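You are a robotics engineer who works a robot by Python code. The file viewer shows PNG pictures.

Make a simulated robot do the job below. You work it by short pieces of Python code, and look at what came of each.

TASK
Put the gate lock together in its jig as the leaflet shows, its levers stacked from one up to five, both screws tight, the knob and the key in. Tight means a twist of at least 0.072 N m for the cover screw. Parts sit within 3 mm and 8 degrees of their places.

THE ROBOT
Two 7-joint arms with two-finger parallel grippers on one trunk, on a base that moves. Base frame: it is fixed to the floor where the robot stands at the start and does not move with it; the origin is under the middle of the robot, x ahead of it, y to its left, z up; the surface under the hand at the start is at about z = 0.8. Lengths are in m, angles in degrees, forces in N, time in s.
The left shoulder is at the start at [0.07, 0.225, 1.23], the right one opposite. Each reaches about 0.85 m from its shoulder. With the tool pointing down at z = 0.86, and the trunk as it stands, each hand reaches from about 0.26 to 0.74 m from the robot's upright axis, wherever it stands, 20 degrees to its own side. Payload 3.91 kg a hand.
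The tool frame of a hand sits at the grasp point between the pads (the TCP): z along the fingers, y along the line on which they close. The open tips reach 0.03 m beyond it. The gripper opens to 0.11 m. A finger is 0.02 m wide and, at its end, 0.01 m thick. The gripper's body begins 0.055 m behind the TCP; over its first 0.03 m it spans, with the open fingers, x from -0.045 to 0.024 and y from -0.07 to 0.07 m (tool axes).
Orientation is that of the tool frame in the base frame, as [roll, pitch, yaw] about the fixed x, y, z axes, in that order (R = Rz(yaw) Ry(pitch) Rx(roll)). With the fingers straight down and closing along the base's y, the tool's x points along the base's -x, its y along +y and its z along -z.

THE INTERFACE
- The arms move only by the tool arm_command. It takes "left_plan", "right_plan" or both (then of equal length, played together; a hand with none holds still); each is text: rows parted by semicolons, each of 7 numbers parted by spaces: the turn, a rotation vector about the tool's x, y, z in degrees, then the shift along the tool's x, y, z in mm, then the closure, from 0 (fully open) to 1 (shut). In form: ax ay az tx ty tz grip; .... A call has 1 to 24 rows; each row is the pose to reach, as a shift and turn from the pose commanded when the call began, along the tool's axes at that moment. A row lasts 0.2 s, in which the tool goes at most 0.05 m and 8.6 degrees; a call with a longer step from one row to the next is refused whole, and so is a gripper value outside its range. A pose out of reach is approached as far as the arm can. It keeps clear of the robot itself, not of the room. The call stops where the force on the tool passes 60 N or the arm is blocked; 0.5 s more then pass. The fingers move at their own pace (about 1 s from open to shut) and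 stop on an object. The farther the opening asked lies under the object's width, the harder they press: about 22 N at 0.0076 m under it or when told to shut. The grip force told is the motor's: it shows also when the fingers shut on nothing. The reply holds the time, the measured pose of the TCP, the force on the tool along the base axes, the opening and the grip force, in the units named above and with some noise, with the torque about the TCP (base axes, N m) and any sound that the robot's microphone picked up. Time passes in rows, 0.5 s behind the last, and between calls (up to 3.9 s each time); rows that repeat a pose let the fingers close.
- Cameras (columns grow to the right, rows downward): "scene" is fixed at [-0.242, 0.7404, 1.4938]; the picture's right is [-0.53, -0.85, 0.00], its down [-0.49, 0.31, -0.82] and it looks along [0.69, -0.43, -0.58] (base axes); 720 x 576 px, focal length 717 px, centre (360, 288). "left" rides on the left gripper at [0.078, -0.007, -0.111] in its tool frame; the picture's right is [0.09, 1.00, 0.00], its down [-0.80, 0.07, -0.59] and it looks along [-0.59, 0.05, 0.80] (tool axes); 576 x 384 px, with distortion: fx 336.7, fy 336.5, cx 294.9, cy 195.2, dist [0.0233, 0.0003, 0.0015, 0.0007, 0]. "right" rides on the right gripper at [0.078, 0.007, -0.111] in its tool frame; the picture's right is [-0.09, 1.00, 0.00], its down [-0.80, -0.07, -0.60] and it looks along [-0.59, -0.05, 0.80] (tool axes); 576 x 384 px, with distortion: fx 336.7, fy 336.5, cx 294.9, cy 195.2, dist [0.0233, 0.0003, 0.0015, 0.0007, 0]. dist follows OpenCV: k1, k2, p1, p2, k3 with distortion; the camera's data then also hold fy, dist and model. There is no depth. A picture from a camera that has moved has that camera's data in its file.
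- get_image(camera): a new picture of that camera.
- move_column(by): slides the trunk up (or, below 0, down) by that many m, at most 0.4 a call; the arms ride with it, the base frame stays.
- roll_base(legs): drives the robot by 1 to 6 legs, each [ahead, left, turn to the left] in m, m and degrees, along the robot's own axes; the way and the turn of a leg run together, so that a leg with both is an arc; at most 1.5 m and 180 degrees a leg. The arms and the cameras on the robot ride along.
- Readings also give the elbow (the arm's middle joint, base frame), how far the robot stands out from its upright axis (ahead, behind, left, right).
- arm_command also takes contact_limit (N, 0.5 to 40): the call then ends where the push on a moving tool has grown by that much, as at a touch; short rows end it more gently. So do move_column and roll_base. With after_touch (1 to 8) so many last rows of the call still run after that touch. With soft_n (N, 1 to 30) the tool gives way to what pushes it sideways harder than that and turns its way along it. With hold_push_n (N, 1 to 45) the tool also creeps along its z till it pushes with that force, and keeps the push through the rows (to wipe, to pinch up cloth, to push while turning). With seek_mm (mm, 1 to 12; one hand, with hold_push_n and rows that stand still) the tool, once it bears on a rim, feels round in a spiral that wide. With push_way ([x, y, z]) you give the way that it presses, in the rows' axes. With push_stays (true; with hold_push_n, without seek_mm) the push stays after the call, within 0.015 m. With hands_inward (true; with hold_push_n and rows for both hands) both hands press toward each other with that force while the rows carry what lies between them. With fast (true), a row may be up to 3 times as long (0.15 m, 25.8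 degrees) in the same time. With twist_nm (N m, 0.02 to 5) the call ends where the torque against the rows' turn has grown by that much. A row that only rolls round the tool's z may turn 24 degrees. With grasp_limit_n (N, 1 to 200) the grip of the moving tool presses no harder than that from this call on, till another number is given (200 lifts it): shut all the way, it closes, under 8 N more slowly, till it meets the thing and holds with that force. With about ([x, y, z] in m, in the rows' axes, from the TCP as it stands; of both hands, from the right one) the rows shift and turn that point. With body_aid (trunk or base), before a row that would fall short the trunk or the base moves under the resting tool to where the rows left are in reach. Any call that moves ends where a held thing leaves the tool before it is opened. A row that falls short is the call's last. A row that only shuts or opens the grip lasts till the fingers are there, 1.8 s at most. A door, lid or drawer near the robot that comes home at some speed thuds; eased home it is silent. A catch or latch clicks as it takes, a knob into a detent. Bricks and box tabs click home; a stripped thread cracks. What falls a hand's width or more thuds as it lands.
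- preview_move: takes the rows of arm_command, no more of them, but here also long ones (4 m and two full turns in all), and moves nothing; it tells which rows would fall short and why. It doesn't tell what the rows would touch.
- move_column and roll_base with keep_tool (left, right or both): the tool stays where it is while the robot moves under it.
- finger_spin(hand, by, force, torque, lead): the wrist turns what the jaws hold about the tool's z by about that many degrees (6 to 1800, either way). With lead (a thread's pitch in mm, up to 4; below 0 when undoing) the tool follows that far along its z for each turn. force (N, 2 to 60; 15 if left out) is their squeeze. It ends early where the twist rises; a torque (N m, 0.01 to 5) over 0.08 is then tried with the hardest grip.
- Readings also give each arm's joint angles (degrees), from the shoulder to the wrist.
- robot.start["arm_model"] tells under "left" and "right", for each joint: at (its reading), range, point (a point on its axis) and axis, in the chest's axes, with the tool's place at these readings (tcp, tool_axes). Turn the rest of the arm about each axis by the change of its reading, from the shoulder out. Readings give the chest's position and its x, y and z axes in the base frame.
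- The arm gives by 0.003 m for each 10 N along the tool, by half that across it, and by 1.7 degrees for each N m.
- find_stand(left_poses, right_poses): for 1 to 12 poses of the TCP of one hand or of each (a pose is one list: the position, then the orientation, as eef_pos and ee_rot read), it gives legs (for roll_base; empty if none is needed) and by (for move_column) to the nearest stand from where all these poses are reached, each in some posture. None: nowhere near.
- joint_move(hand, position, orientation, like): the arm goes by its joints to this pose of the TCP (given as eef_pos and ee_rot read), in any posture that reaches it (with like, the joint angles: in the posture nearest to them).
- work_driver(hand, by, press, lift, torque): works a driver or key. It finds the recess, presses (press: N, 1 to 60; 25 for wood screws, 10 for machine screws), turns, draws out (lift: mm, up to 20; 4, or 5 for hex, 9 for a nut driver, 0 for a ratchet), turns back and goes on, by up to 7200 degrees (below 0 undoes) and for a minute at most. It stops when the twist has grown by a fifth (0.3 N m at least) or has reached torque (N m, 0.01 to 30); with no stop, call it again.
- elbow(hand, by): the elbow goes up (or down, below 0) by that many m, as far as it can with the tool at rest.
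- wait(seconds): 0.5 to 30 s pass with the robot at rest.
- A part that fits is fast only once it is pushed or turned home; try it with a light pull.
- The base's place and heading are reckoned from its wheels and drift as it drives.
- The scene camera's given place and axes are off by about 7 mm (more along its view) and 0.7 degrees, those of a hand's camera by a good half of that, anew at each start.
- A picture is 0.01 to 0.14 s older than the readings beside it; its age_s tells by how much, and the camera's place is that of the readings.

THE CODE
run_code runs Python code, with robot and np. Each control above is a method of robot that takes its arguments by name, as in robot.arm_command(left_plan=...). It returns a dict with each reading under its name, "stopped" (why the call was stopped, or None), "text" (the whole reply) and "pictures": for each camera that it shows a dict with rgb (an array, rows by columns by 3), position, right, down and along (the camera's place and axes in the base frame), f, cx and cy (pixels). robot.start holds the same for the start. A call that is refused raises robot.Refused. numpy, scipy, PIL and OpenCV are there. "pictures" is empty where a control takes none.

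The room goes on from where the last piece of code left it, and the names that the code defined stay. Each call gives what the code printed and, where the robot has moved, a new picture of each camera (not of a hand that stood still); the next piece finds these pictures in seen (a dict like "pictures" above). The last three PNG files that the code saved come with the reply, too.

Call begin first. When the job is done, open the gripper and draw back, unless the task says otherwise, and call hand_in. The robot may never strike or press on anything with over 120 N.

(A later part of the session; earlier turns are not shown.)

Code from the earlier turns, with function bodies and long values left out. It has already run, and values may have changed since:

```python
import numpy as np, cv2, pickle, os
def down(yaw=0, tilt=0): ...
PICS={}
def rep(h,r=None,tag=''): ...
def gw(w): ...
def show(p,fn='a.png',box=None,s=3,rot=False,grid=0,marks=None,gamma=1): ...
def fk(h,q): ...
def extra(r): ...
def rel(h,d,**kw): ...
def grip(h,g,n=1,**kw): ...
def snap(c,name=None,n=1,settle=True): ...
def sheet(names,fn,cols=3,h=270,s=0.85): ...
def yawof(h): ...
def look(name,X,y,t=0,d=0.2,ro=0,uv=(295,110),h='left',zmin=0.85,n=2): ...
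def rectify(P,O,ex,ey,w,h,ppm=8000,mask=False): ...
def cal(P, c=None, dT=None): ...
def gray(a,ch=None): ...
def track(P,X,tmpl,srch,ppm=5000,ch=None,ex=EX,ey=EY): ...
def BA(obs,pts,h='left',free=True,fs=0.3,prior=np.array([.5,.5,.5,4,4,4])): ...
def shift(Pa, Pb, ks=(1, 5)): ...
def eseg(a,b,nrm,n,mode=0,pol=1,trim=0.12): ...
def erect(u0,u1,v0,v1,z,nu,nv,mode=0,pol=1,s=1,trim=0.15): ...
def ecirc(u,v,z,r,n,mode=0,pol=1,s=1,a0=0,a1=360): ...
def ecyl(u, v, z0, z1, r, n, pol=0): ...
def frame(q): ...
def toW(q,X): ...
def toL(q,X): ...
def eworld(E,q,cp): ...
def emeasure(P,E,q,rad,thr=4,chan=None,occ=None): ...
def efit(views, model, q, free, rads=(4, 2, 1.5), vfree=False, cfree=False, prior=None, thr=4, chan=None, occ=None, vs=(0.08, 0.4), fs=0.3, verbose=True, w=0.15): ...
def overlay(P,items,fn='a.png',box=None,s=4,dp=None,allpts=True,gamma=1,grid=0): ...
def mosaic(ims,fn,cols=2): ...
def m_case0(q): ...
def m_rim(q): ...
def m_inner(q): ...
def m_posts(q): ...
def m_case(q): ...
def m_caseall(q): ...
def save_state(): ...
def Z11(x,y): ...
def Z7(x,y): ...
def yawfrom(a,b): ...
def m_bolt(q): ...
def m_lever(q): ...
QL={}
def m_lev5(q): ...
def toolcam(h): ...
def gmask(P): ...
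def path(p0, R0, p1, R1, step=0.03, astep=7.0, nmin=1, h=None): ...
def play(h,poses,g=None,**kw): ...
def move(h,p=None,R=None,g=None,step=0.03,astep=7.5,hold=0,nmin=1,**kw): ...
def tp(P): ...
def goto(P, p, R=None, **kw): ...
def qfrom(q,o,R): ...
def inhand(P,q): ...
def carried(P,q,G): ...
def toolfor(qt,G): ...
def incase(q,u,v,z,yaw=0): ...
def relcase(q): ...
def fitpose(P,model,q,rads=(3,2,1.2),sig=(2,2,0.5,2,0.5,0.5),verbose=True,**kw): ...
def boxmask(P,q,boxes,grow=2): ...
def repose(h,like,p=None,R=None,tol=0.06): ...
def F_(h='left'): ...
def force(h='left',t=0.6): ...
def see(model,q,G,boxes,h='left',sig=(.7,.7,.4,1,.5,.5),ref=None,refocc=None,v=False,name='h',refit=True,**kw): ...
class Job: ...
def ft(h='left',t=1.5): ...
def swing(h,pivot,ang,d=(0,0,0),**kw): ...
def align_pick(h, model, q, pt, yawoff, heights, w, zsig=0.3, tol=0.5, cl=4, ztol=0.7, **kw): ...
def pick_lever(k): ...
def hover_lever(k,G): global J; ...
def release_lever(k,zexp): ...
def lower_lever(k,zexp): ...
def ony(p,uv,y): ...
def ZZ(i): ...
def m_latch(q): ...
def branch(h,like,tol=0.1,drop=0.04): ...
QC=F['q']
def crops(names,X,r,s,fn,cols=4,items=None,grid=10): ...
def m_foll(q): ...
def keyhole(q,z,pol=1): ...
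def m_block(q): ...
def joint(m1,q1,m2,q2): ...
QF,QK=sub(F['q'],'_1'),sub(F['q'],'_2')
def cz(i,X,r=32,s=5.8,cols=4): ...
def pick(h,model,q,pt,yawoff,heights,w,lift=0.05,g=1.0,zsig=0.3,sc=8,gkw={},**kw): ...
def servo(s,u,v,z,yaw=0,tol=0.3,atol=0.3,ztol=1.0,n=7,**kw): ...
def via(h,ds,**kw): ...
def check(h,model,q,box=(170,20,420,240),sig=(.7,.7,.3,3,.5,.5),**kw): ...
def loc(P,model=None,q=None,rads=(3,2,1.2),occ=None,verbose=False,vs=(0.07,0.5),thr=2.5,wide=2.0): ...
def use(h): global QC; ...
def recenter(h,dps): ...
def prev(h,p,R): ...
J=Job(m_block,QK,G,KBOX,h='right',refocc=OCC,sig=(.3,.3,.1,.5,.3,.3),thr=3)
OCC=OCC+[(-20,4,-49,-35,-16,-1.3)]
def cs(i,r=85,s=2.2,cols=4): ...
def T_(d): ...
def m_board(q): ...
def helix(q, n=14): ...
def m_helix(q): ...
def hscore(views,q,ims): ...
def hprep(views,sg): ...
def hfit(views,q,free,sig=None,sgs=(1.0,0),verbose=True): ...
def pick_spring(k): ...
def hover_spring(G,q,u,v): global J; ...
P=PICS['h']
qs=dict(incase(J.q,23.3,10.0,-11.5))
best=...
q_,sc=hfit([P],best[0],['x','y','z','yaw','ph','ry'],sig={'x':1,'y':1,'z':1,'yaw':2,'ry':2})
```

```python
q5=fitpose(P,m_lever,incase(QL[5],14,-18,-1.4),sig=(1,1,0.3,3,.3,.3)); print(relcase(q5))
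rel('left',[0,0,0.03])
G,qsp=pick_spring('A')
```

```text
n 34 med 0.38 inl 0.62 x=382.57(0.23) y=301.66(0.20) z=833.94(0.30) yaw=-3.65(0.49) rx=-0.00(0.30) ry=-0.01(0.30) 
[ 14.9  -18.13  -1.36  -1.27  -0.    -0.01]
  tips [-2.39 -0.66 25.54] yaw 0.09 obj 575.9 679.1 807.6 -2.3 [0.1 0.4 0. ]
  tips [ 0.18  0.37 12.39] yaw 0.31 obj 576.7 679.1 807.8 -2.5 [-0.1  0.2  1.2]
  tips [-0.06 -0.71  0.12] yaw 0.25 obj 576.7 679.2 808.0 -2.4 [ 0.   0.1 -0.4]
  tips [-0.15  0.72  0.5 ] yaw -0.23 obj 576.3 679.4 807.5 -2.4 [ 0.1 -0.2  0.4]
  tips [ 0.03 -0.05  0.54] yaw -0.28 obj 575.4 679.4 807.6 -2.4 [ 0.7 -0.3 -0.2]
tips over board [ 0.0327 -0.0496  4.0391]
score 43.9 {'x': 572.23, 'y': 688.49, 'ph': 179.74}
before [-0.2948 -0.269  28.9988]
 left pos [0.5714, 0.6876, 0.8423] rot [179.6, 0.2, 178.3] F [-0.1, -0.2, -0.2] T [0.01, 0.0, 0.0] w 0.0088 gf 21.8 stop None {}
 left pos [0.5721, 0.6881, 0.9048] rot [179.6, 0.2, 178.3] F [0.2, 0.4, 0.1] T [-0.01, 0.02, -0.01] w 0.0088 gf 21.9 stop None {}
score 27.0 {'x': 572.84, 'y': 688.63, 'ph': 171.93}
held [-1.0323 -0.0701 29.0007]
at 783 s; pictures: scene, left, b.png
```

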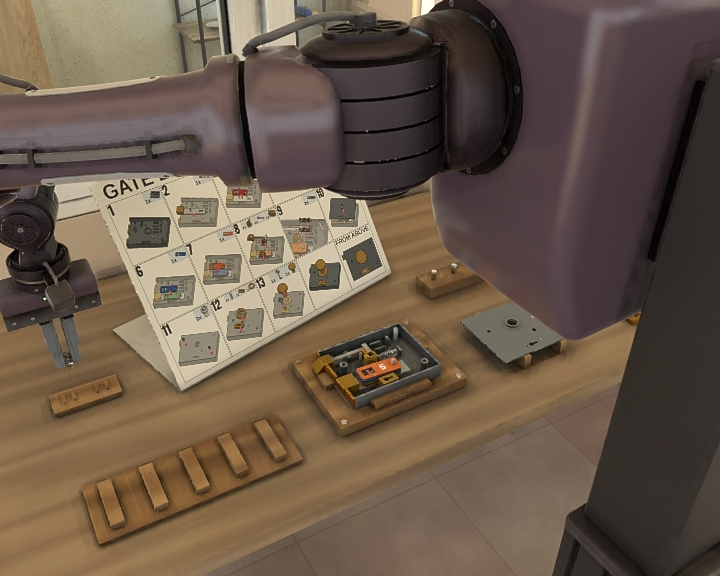

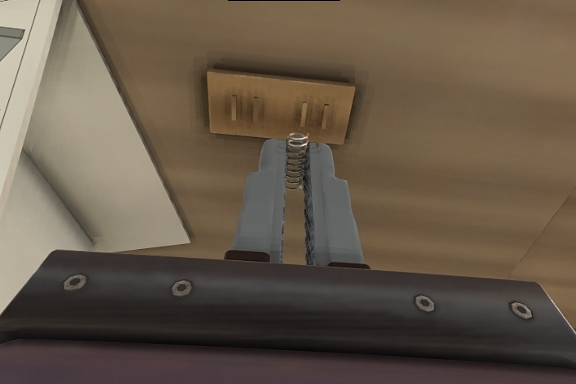

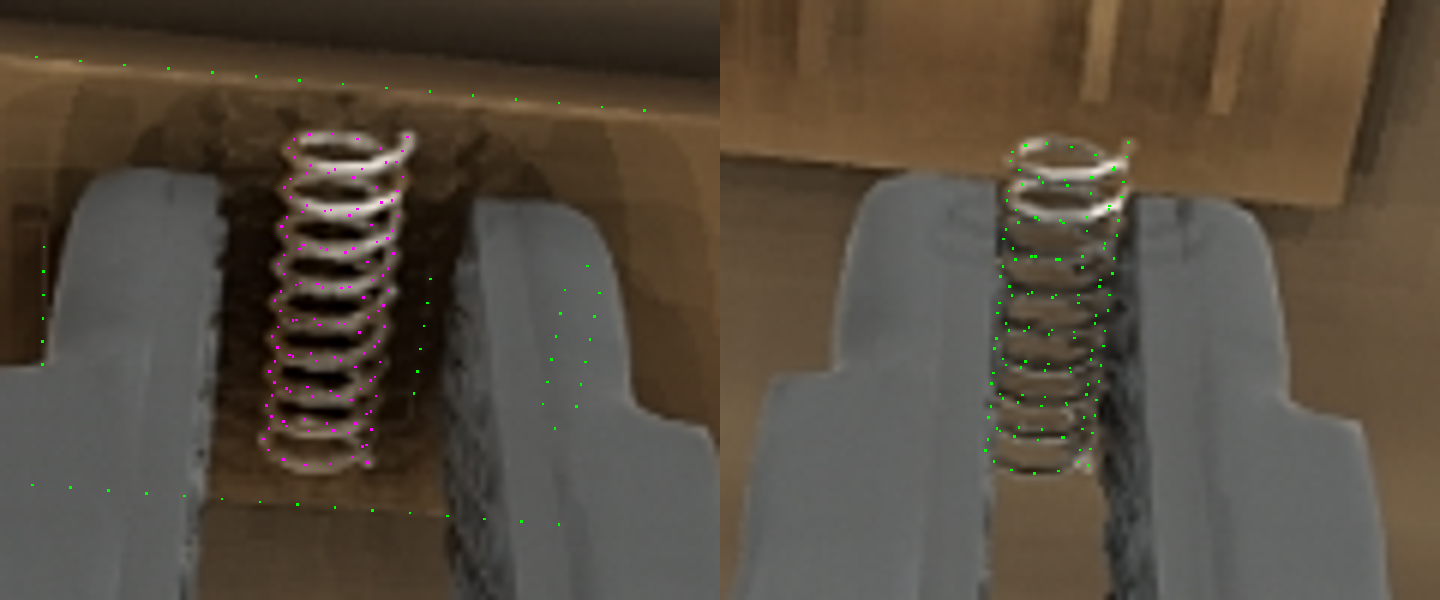

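```python
G=(np.array([-0.0007,0,G[0][2]]),G[1])
r_=hover_spring(G,qsp,20.3,35.8)
print(r_)
if isinstance(r_,Job): J=r_
print(J.rc)
```

```text
loc n 160 med 0.11 inl 0.94 [-0.01 -0.01 -0.02  0.1  -0.3  -0.21]
  at [20.98 36.54 11.21 -0.47 -0.02 -0.16] F [-0.6 -0.3  0.5] slip [ 0. -0. -0.] n 160 0.94
  at [20.24 36.73  4.82  0.06  0.22  0.39] F [ 0.4 -0.1  1. ] slip [ 0. -0. -0.] n 152 0.94
  at [21.02 36.26  3.95  0.04  0.21  0.32] F [0.3 0.2 0.3] slip [ 0. -0. -0.] n 152 0.93
  at [20.44 35.41  4.03  0.05  0.2   0.34] F [0.2 0.1 0. ] slip [ 0. -0. -0.] n 157 0.93
  at [20.52 35.39  4.05  0.04  0.21  0.34] F [-0.9 -0.3 -0.2] slip [ 0. -0. -0.] n 155 0.91
  at [20.48 35.41  4.06  0.05  0.21  0.34] F [-0.8 -0.6  0.4] slip [ 0. -0. -0.] n 155 0.94
None
[20.48 35.41  4.06  0.05  0.21  0.34]
at 796 s; pictures: scene, left, a.png
```

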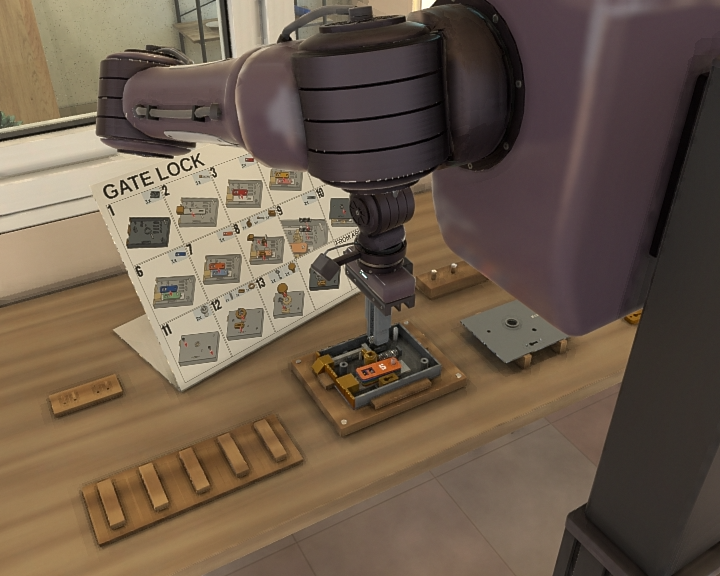

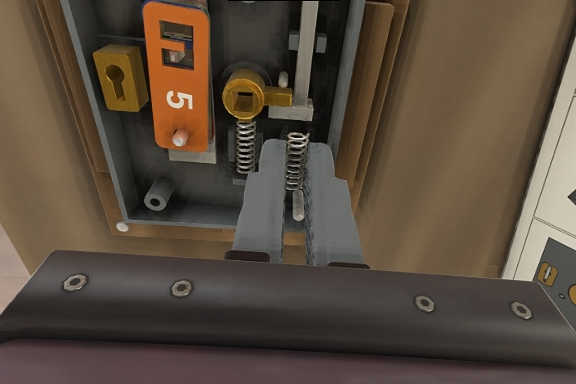

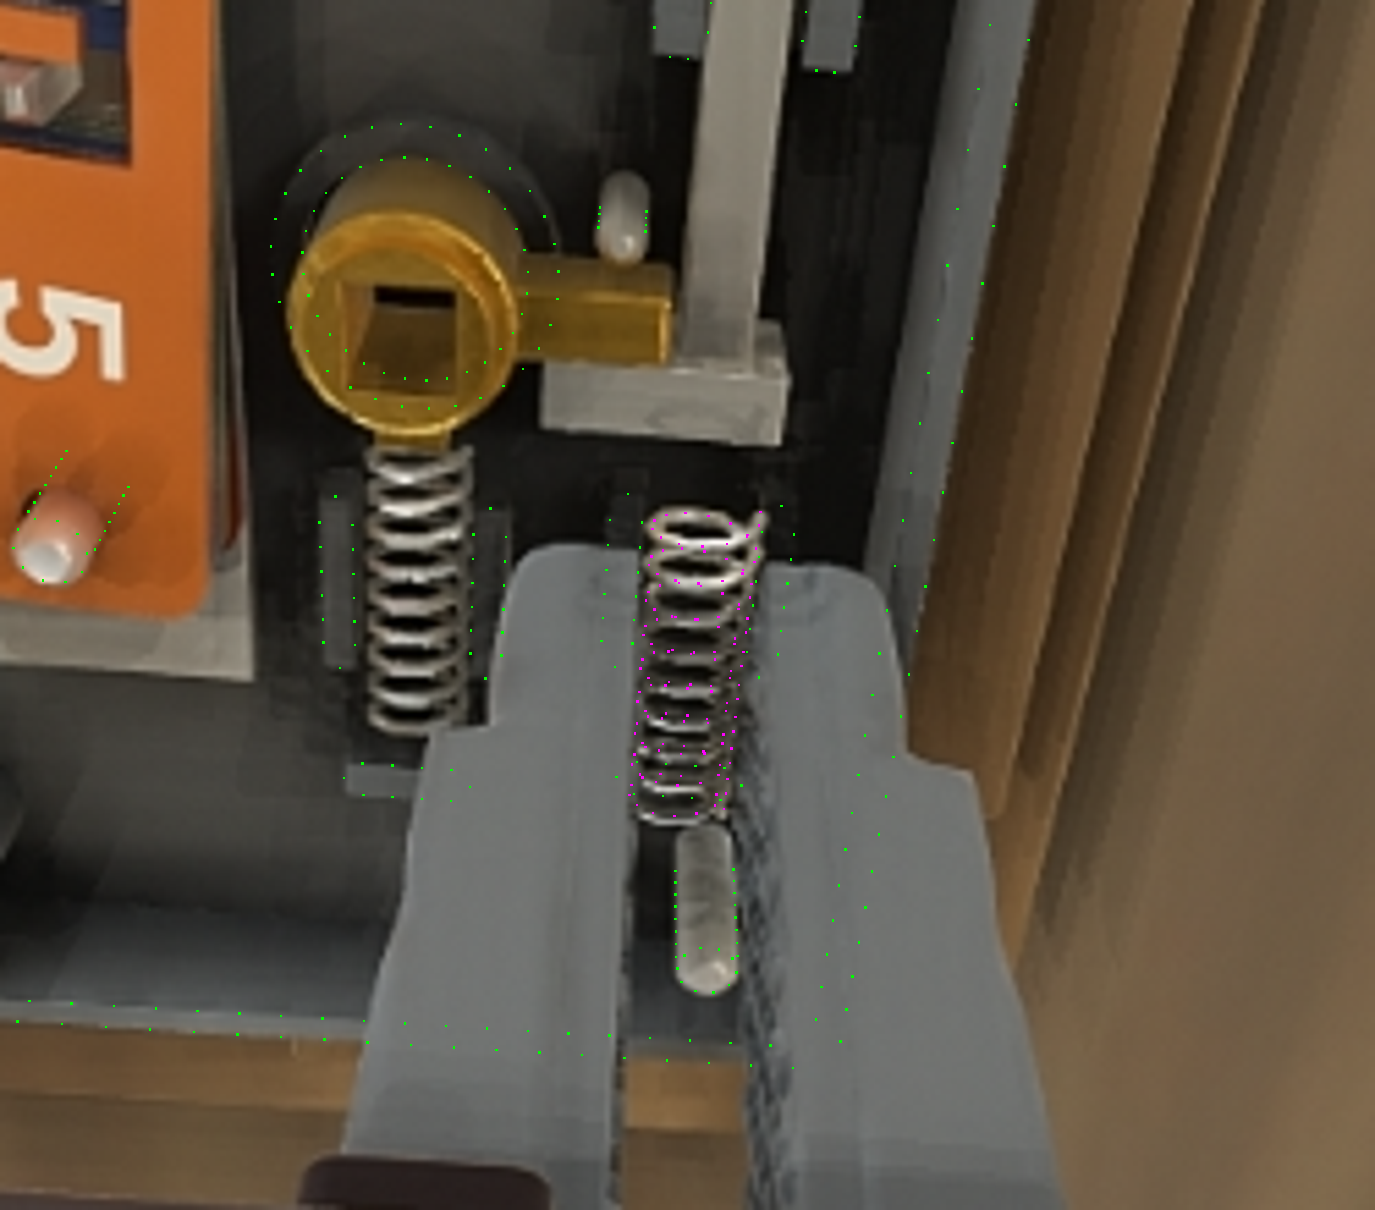

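```python
J.see(v=True); J.show('a.png',(90,0,500,260),3.6)
P=J.P; oc=boxmask(P,J.qq,J.boxes)&boxmask(P,QC,OCC,1)
dp0=P['dp'].copy()
F=efit([P],m_caseall,QC,[],(4,3,2,1.2),True,thr=2.5,occ=lambda a,b:oc,vs=(0.5,3)); print(F['dps'],dp0)
overlay(P,[(m_caseall,QC)],'b.png',(90,0,500,260),3.6,dp=F['dps'][0])
```

```text
loc n 154 med 0.10 inl 0.95 [-0.03 -0.   -0.04  0.03 -0.5   0.31]
  at [20.47 35.42  4.08  0.04  0.21  0.34] F [ 0.4  1.  -0.2] slip [ 0. -0. -0.] n 154 0.95
n 172 med 0.1 inl 0.95  
[array([ 0.0439,  0.0504, -0.0914,  0.2115, -0.822 ,  0.3158])] [-0.0312 -0.0017 -0.0388  0.0307 -0.5     0.3129]
at 796 s; pictures: scene, a.png, b.png
```

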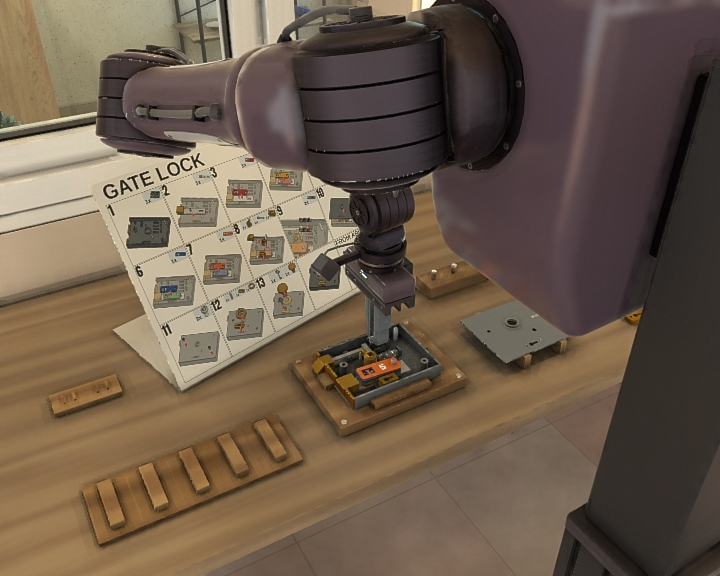

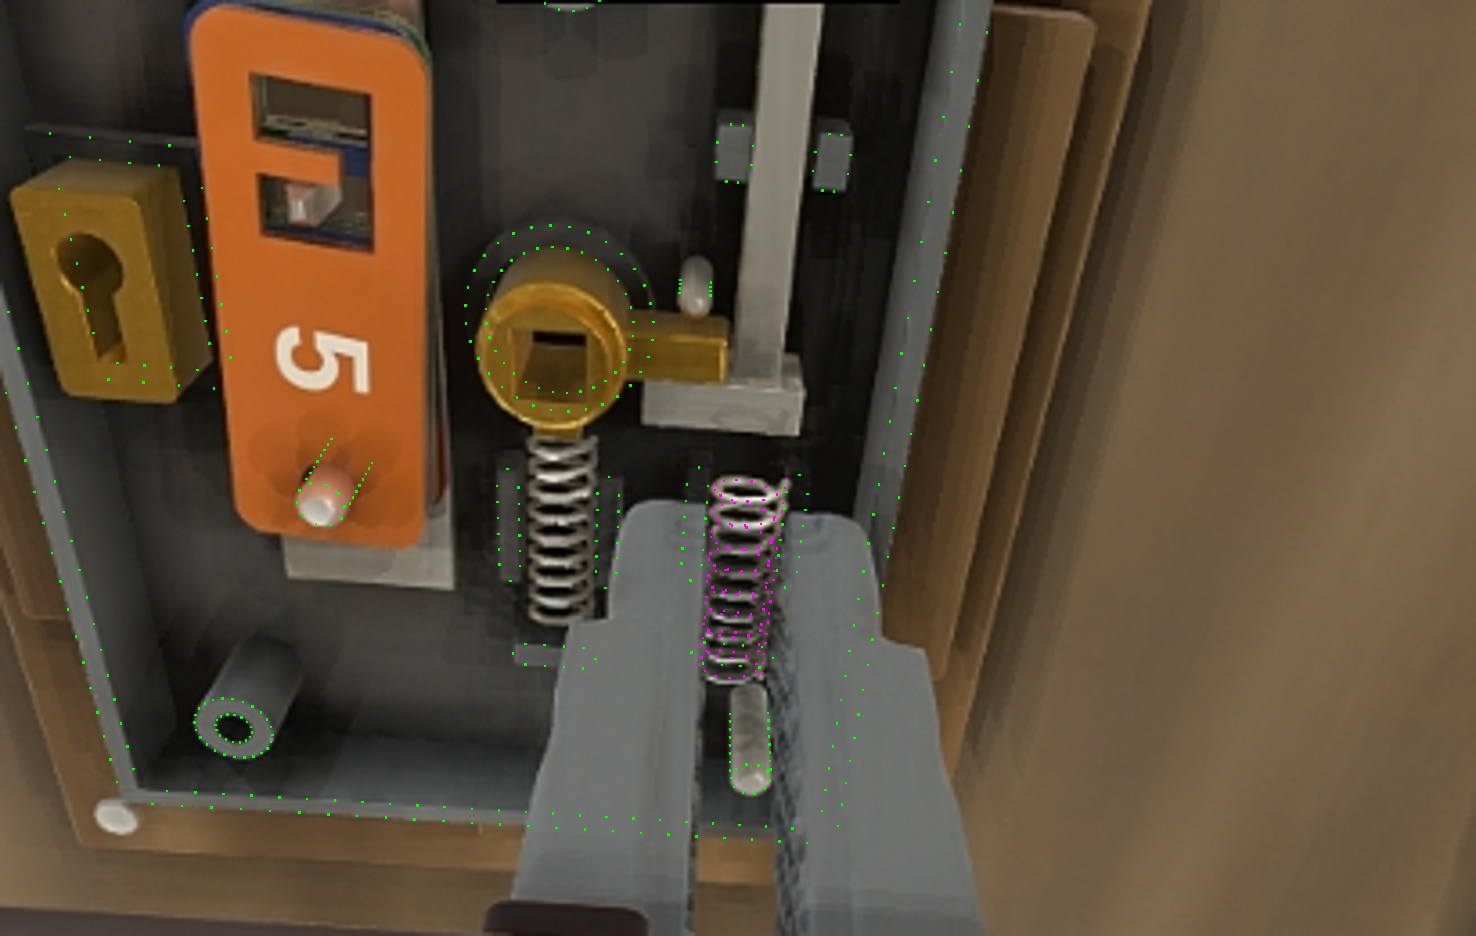

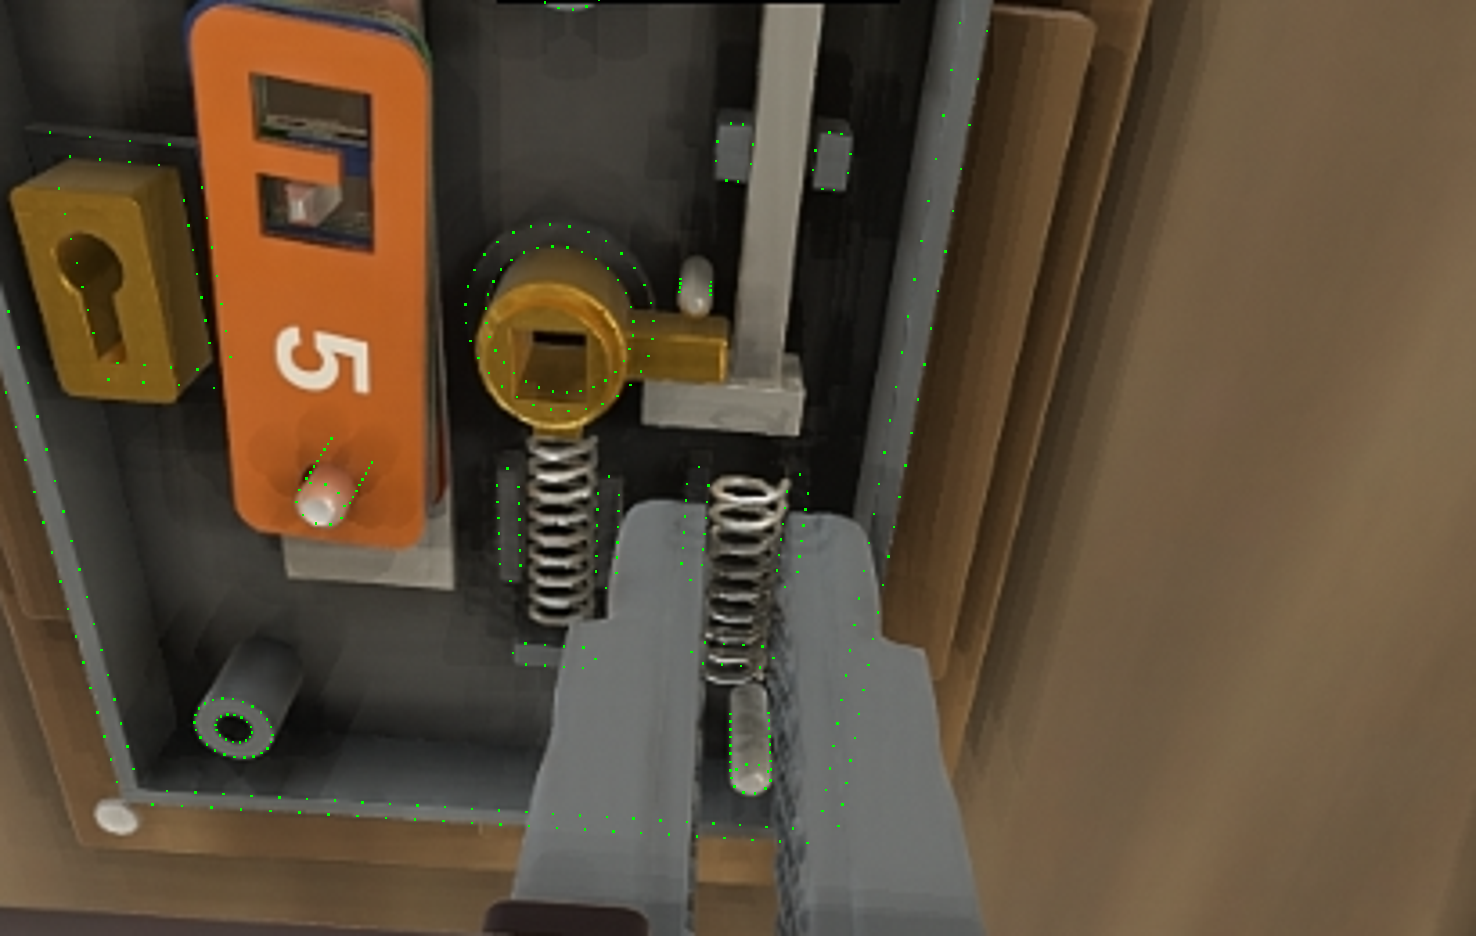

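```python
J.go(20.45,35.6,-2,rot=False,step=0.002,contact_limit=3,hold=1); J.see()
if abs(J.rc[0]-20.4)<0.7 and abs(J.rc[1]-35.7)<0.7:
    J.go(20.4,35.75,-8.7,rot=False,step=0.0008,contact_limit=3,hold=1); J.see()
J.show('a.png',(170,20,420,240),5); print(ft('left'))
```

```text
at [21.04 36.29 -1.61  0.04  0.16  0.32] F [0.  0.  0.2] slip [ 0. -0. -0.] n 154 0.95
  at [19.47 35.19 -8.63  0.01  0.18  0.38] F [ 0.2 -0.3 -0.3] slip [ 0. -0. -0.] n 148 0.93
(array([ 0. , -0.1, -0.1]), array([ 0.  ,  0.03, -0.03]))
at 802 s; pictures: scene, left, a.png
```

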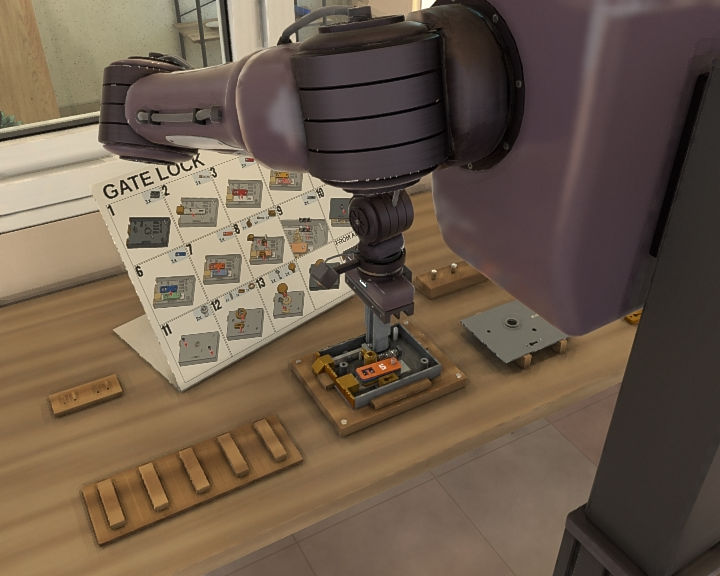

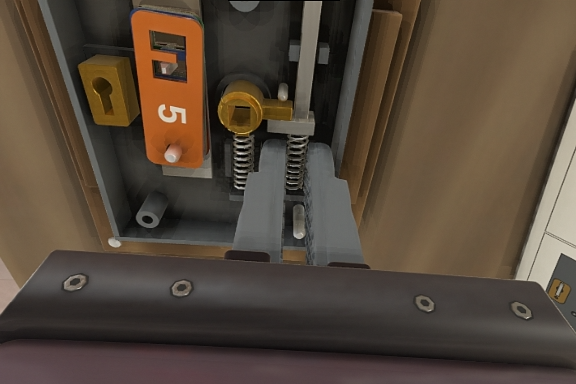

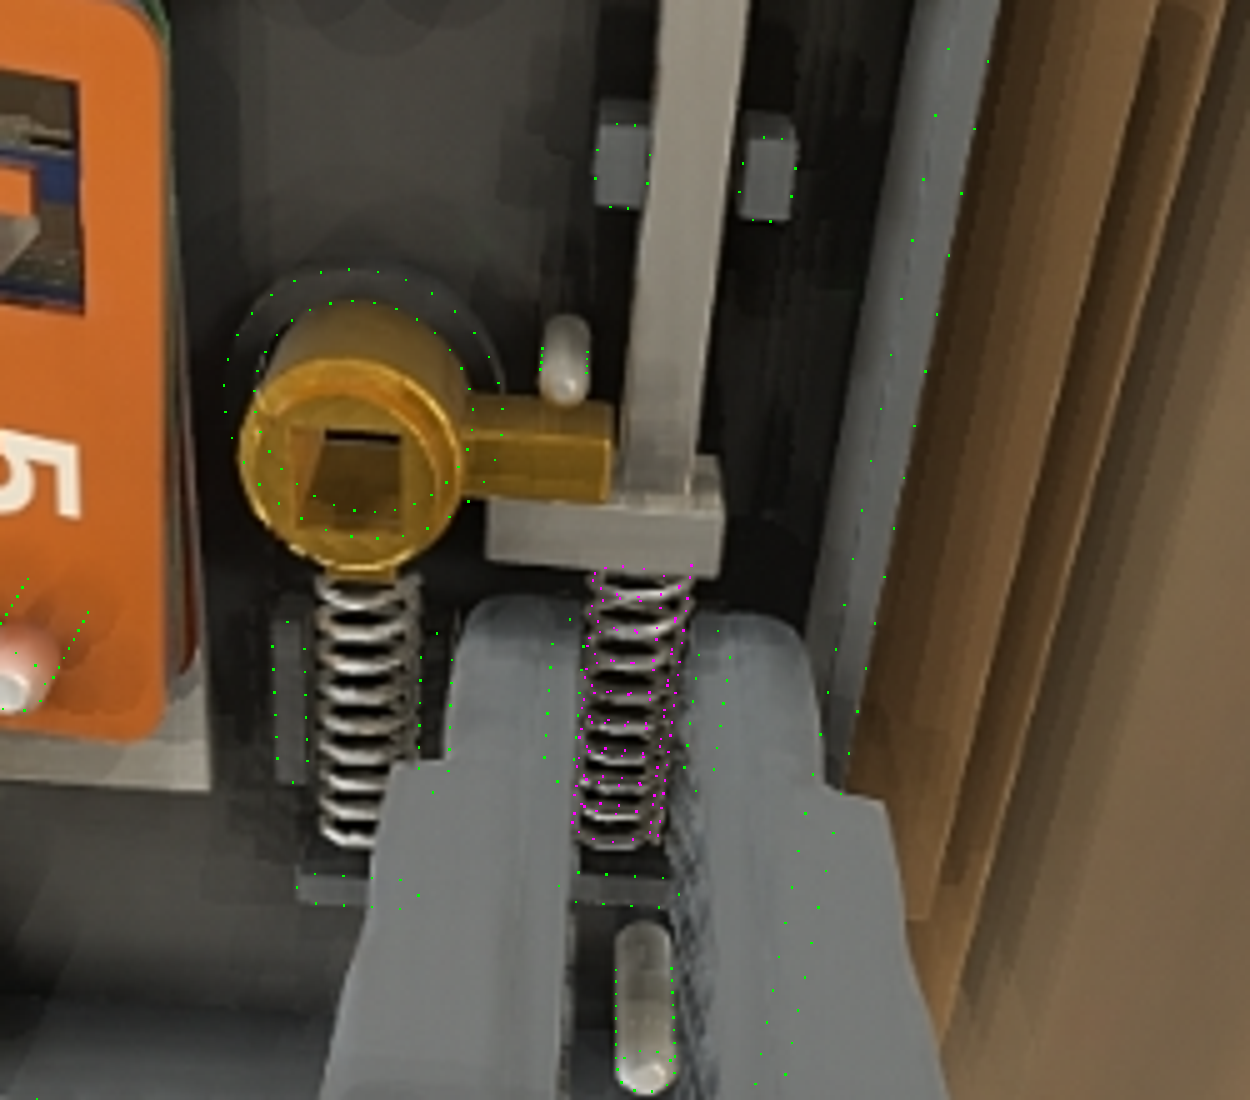

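```python
J.go(20.2,35.7,-8.8,rot=False,step=0.0008,contact_limit=3,hold=1); J.see()
if 35.0<J.rc[1]<36.4 and 19.5<J.rc[0]<21.2:
    grip('left',gw(0.012),3); rep('left')
    P=snap('left','h',2); show(P,'b.png',(170,20,420,240),4)
    rel('left',[0,0,0.012],step=0.003); rel('left',[0,0,0.04]); 
    P=snap('left','h',2); loc(P,occ=lambda P_,q_:boxmask(P,QC,OCC,1),verbose=True)
    overlay(P,[(m_caseall,QC)],'a.png',(120,0,420,240),4.5)
```

```text
at [19.37 35.51 -9.33  0.01  0.17  0.35] F [0.7 1.1 0.7] slip [ 0. -0. -0.] n 146 0.97
at 803 s; pictures: scene
```

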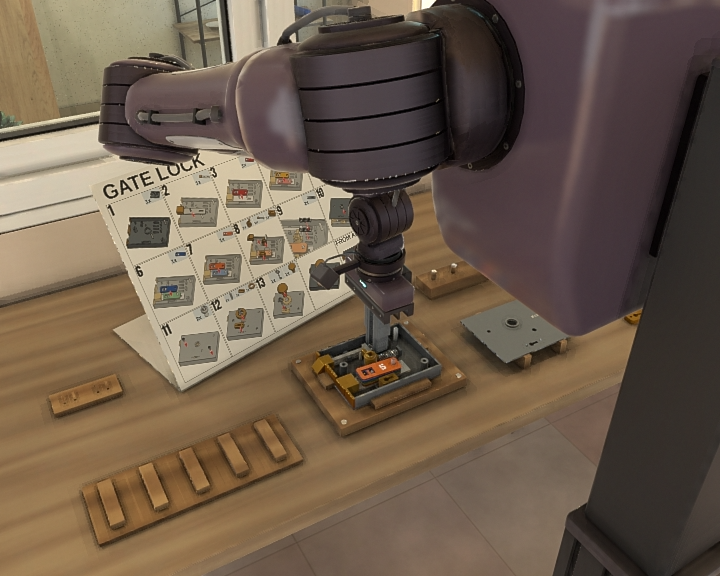

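```python
J.go(20.4,35.8,-8.8,rot=False,step=0.0008,contact_limit=3,hold=1); J.see()
if 35.0<J.rc[1]<36.4 and 19.3<J.rc[0]<21.3:
    grip('left',gw(0.012),3); rep('left')
    P=snap('left','h',2); show(P,'b.png',(170,20,420,240),4)
    rel('left',[0,0,0.012],step=0.003); rel('left',[0,0,0.04]); 
    P=snap('left','h',2); loc(P,occ=lambda P_,q_:boxmask(P,QC,OCC,1),verbose=True)
    overlay(P,[(m_caseall,QC)],'a.png',(120,0,420,240),4.5)
```

```text
at [20.71 35.82 -9.09  0.02  0.19  0.37] F [ 0.6  0.3 -0.3] slip [ 0. -0. -0.] n 145 0.97
 left pos [0.4356, 0.2943, 0.8547] rot [179.5, -0.2, 87.4] F [0.1, -0.2, 0.2] T [0.01, 0.04, 0.01] w 0.0119 gf 0.0 stop None {}
loc n 185 med 0.12 inl 0.98 [-0.03  0.03 -0.09 -0.92 -0.47 -0.28]
at 808 s; pictures: scene, left, b.png, a.png
```

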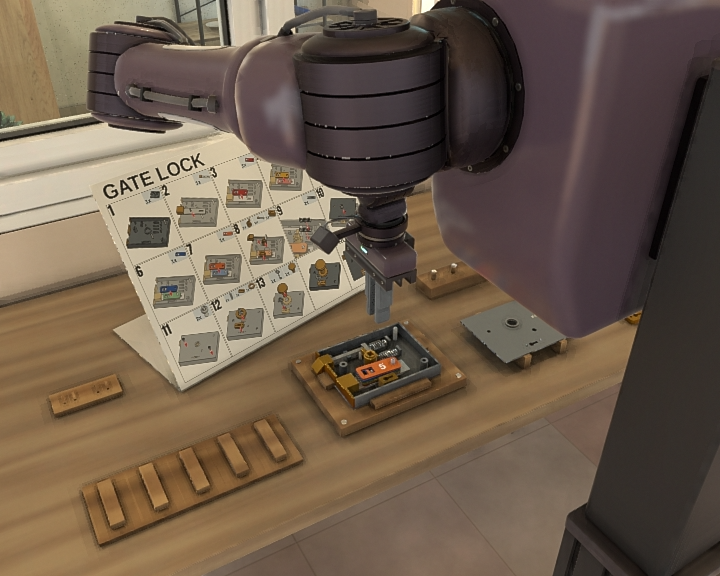

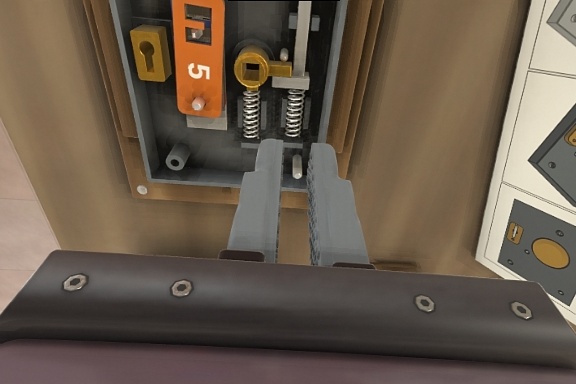

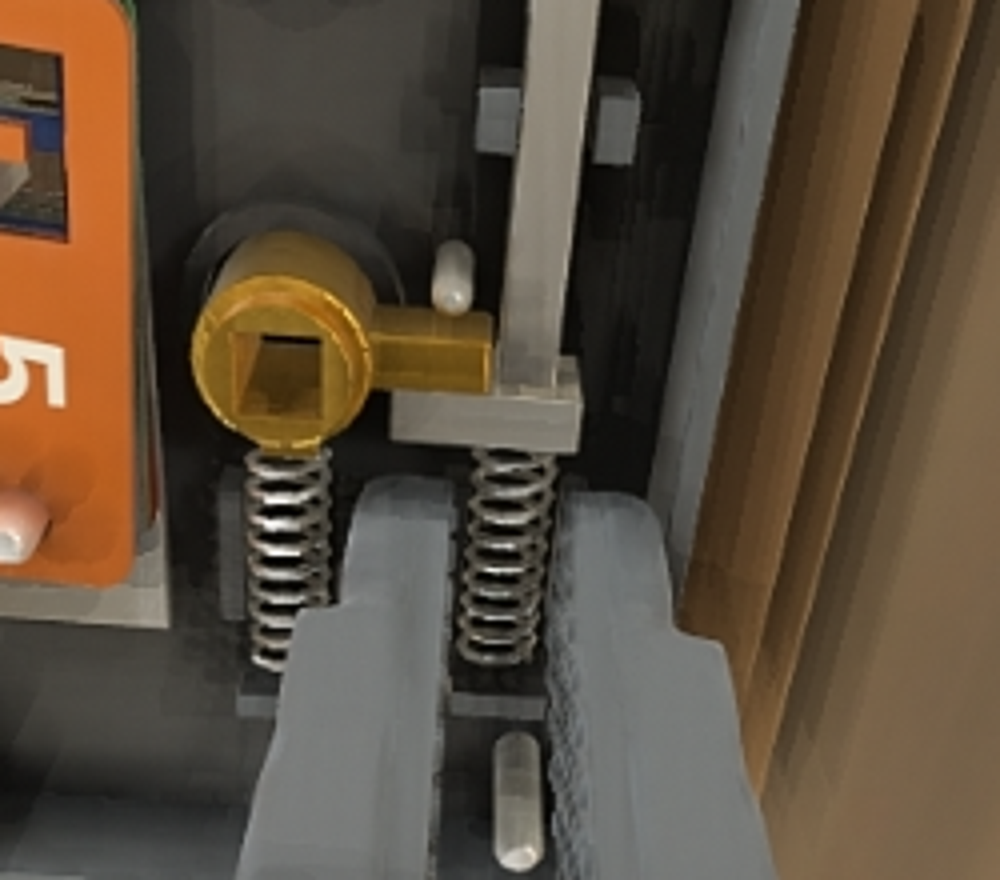

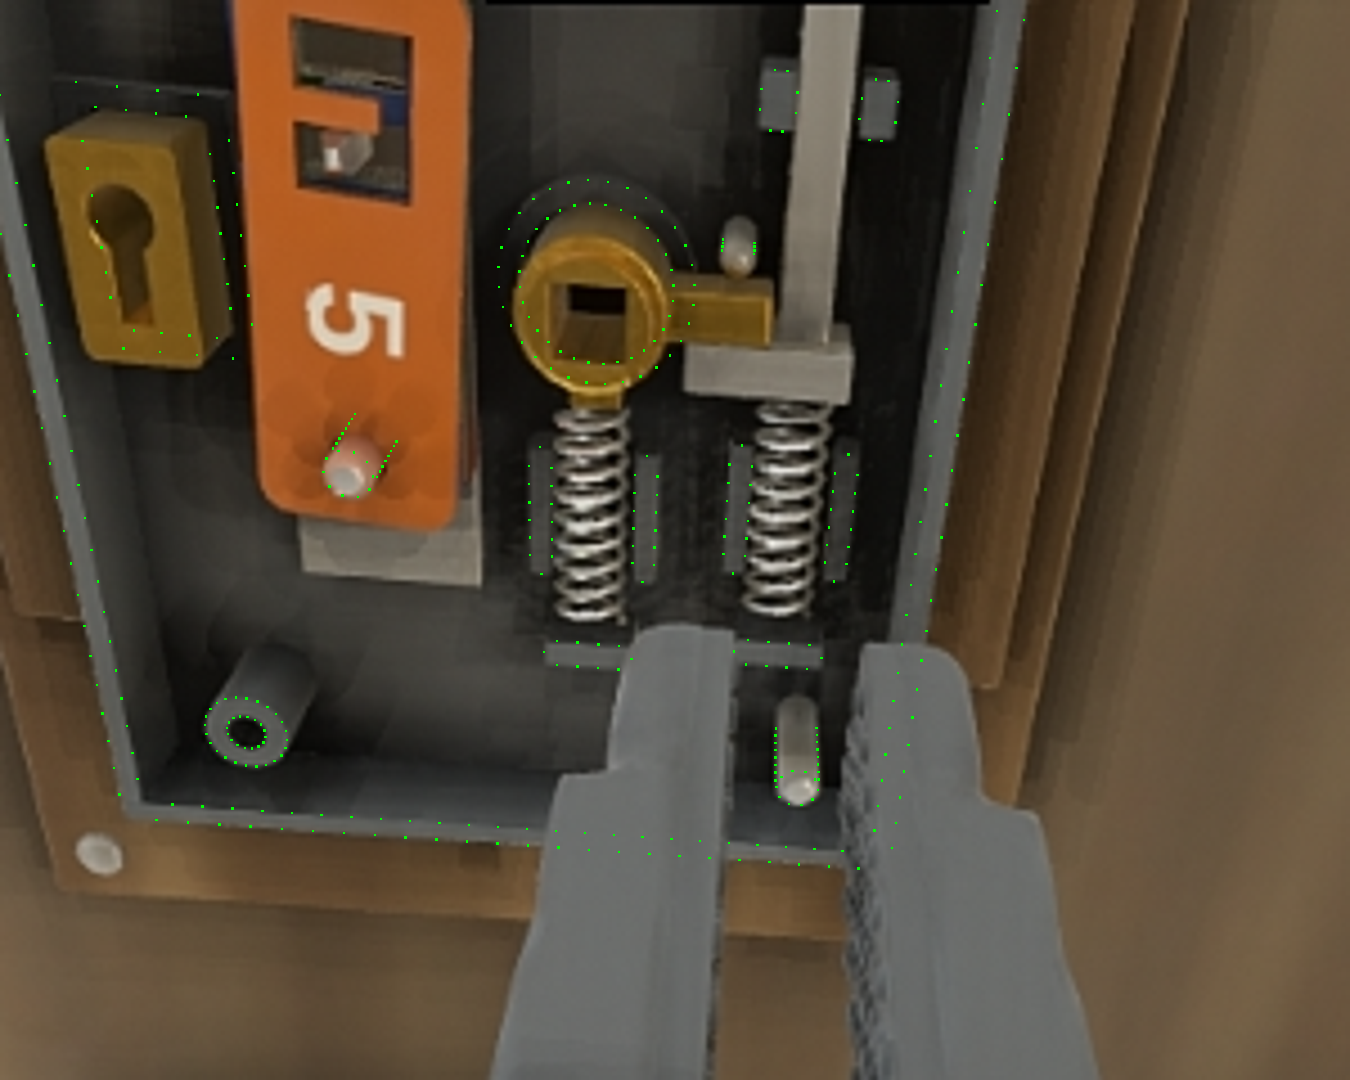

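```python
OCC+= [(7,39,5,15,-16,-6),(4,36,31,41,-16,-6)]
rel('left',[0,0,0.04],g=0.0)
C=toW(QC,[-5,0,-5])
look('ia',C,-92,-25,0.21,0,h='left',zmin=0.89)
look('ib',C,-180,-15,0.21,0,h='left',zmin=0.89)
look('ic',C,-270,-15,0.21,0,h='left',zmin=0.89)
for n in ('ia','ib','ic'):
    P=PICS[n]; loc(P,occ=lambda P_,q_:boxmask(P,QC,OCC,1),verbose=True)
sheet(['ia','ib','ic'],'a.png',2,270,1.4)
```

```text
ia [0.4027 0.3568 0.9214] [81.6, 55.5, -116.4, 126.3, -41.8, -11.1, 57.9] [0.0933, 0.2614, 1.3127]
ib [0.4239 0.3208 0.9216] [93.8, 17.7, -122.4, 105.9, -59.8, 10.2, -4.2] [0.0927, 0.2609, 1.323]
ic [0.4015 0.2984 0.9216] [102.9, -7.7, -130.7, 108.8, -60.0, 5.2, -68.9] [0.093, 0.2591, 1.325]
loc n 246 med 0.09 inl 0.99 [-0.02  0.02 -0.08 -0.77 -0.55  0.52]
loc n 225 med 0.13 inl 0.99 [-0.06  0.05 -0.05  0.04 -0.63  0.31]
loc n 227 med 0.11 inl 0.98 [-0.06  0.05 -0.08 -0.72 -0.5  -0.77]
at 818 s; pictures: scene, left, a.png
```

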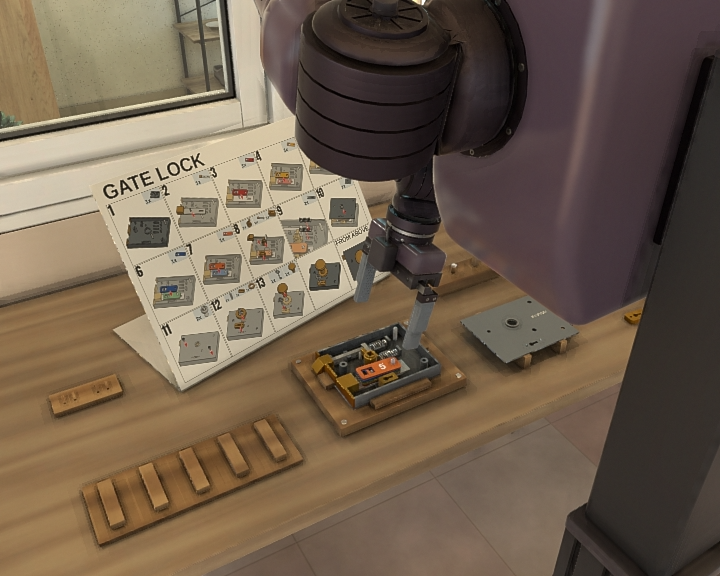

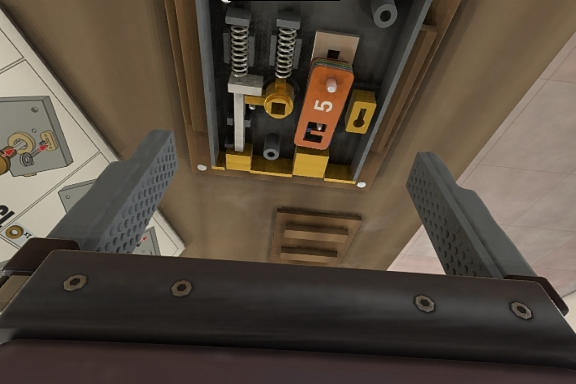

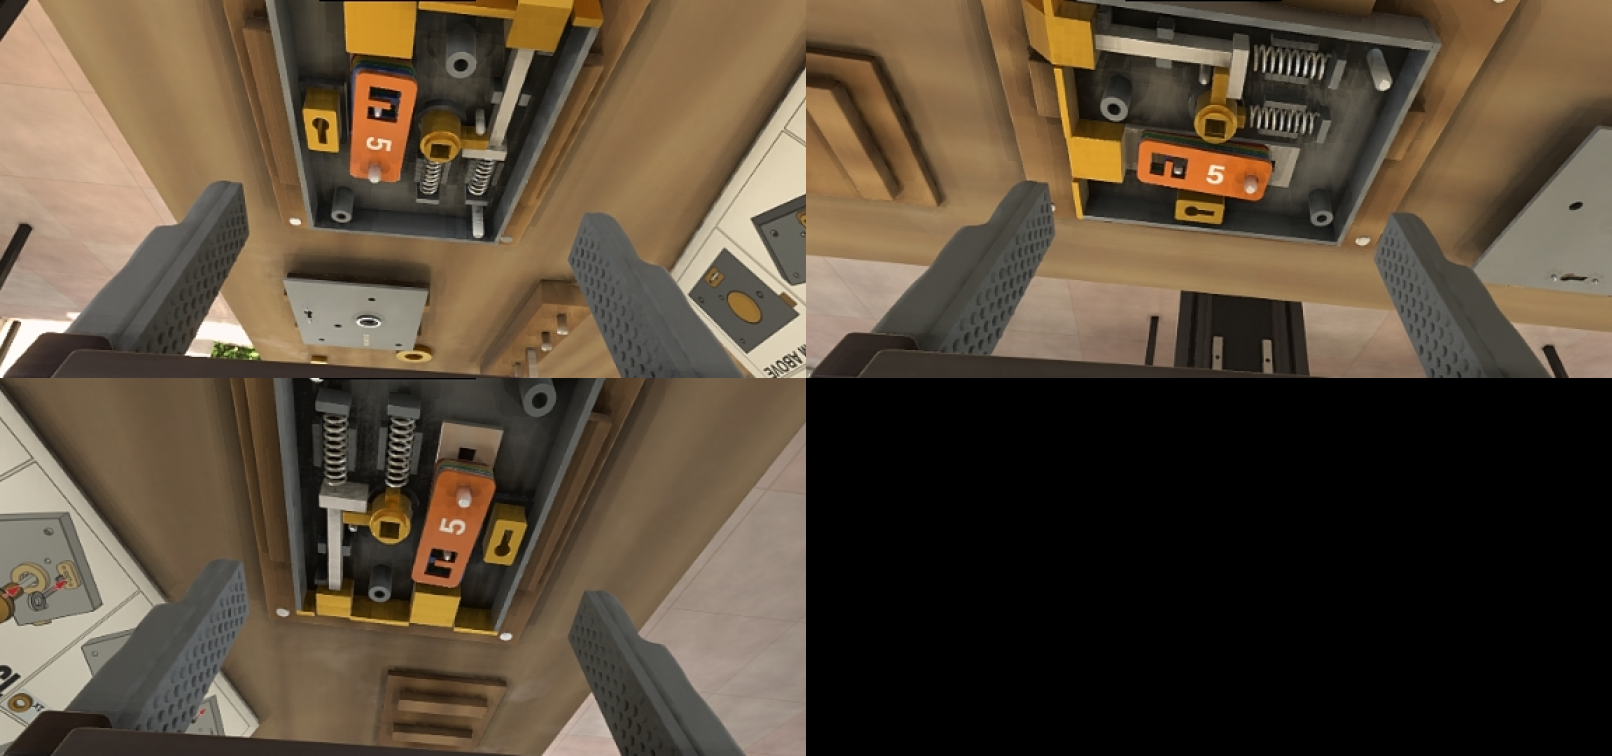

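```python
V=[PICS[n] for n in ('ia','ib','ic')]
print('lever5'); q5=fitpose(V,m_lever,incase(QL[5],14,-18,-1.4,-1),sig=(1,1,1,3,1,1)); print(relcase(q5))
print('foll'); qf=fitpose(V,m_foll,incase(QF,-5.8,10,toL(QC,frame(QF)[0])[2] if False else -16.5,1),sig=(1,1,1,3,1,1)); print(relcase(qf),QF)
print('block'); qk=fitpose(V,m_block,incase(QK,-8.1,-42.1,-1.3-QK['H'],0),sig=(1,1,1,3,1,1)); print(relcase(qk))
for u,v in ((23.3,10.2),(20.6,36)):
    qs=dict(incase(J.q,u,v,-11.5)); best=None
    for ph in range(0,360,60):
        q_,sc=hfit(V,dict(qs,ph=ph),['x','y','ph'],sig={'x':1,'y':1},verbose=False)
        if best is None or sc>best[1]: best=(q_,sc)
    q_,sc=hfit(V,best[0],['x','y','z','yaw','ph','ry'],sig={'x':1,'y':1,'z':1,'yaw':2,'ry':2}); print(relcase(q_))
crops(['ia','ib','ic'],toW(QC,[-5,0,-5]),75,3.6,'a.png',cols=3,grid=0)
```

```text
lever5
n 150 med 0.13 inl 0.91 x=382.64(0.10) y=302.25(0.09) z=833.89(0.16) yaw=-6.26(0.22) rx=-0.28(0.66) ry=0.07(0.27) 
[ 14.31 -18.08  -1.41  -3.88  -0.28   0.07]
foll
n 108 med 0.15 inl 0.86 x=411.78(0.16) y=321.30(0.18) z=819.44(0.12) yaw=-0.84(0.56) rx=-0.69(0.57) ry=-0.12(0.64) 
[ -5.94  10.24 -15.86   1.53  -0.69  -0.12] {'x': 629.0986032540069, 'y': -53.50932324144416, 'z': 799.5, 'yaw': 32.873892937947524, 's': 4.243307765006821, 'H': 18.49191543994409, 'h': 15.21053300006235, 'r': 9.095558330420562, 'aw': 2.9286835321567097, 'az': 13.16649136481888, 'al': 21.002404019190884, 'll': 12.2, 'lz': 10.7}
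block
n 110 med 0.1 inl 0.98 x=359.97(0.22) y=325.30(0.17) z=819.50(0.12) yaw=-2.25(0.74) rx=-0.01(0.83) ry=-0.17(0.67) 
[ -7.78 -41.69 -15.8    0.13  -0.01  -0.17]
score 52.8 {'x': 410.0, 'y': 292.32, 'z': 823.84, 'yaw': -2.22, 'ph': 112.03, 'ry': 0.08}
[ 23.09   9.67 -11.46   0.15   0.     0.08]
score 57.3 {'x': 435.89, 'y': 293.97, 'z': 823.85, 'yaw': -2.39, 'ph': 155.44, 'ry': -0.2}
[ 20.37  35.46 -11.45  -0.01   0.    -0.2 ]
at 818 s; pictures: a.png
```

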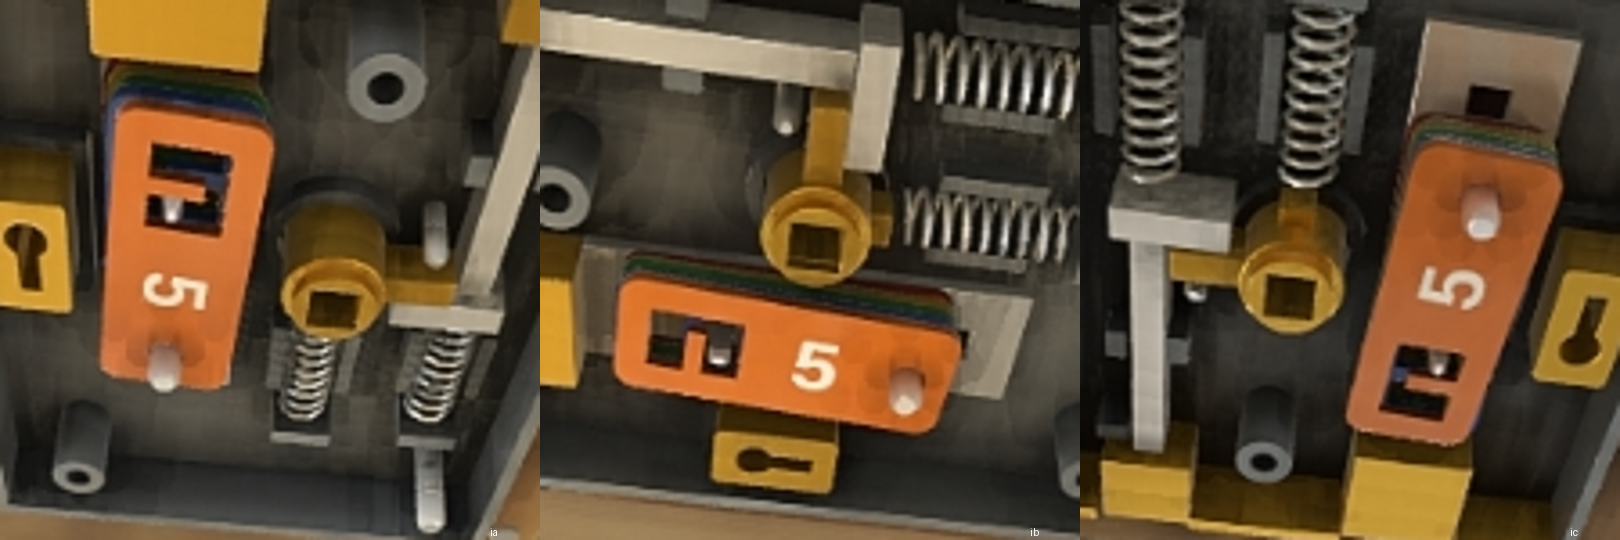

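```python
Rt=down(QC['yaw']-270)
move('left',toW(QC,[-31,-18,30+40]),Rt,g=gw(0.036))
def tipsee(h,ref=None,occ=None):
    P=snap(h,'h',2); F=loc(P,model=ref,occ=(lambda P_,q_:boxmask(P,QC,occ if occ is not None else OCC,1)) if (occ is None or len(occ)) else None)
    p,R=tp(P); e=toL(QC,p+R[:,2]*0.03); print('  tips',e.round(2),'yaw %.2f'%((np.degrees(np.arctan2(-R[0,1],R[1,1]))-QC['yaw']+180)%360-180),'n',len(F['res']),'%.2f'%np.mean(F['res']<.5),F_(h)); return P,e
P,e=tipsee('left')
goto(P,toW(QC,[-31,-18,30+6]),Rt,step=0.008,hold=1); P,e=tipsee('left')
goto(P,toW(QC,[-31,-18,30+3]),Rt,step=0.008,hold=1); P,e=tipsee('left')
overlay(P,[(m_caseall,QC),(m_lever,q5)],'a.png',(150,0,450,260),4)
```

```text
tips [-31.16 -19.5   38.2 ] yaw 90.14 n 98 0.98 [ 0.1 -0.3  0.7]
  tips [-31.75 -17.34   7.18] yaw 90.10 n 105 0.94 [ 0.5  0.7 -0.4]
  tips [-30.56 -18.02   2.62] yaw 89.64 n 106 0.90 [ 0.7 -0.2  0.4]
at 823 s; pictures: scene, left, a.png
```

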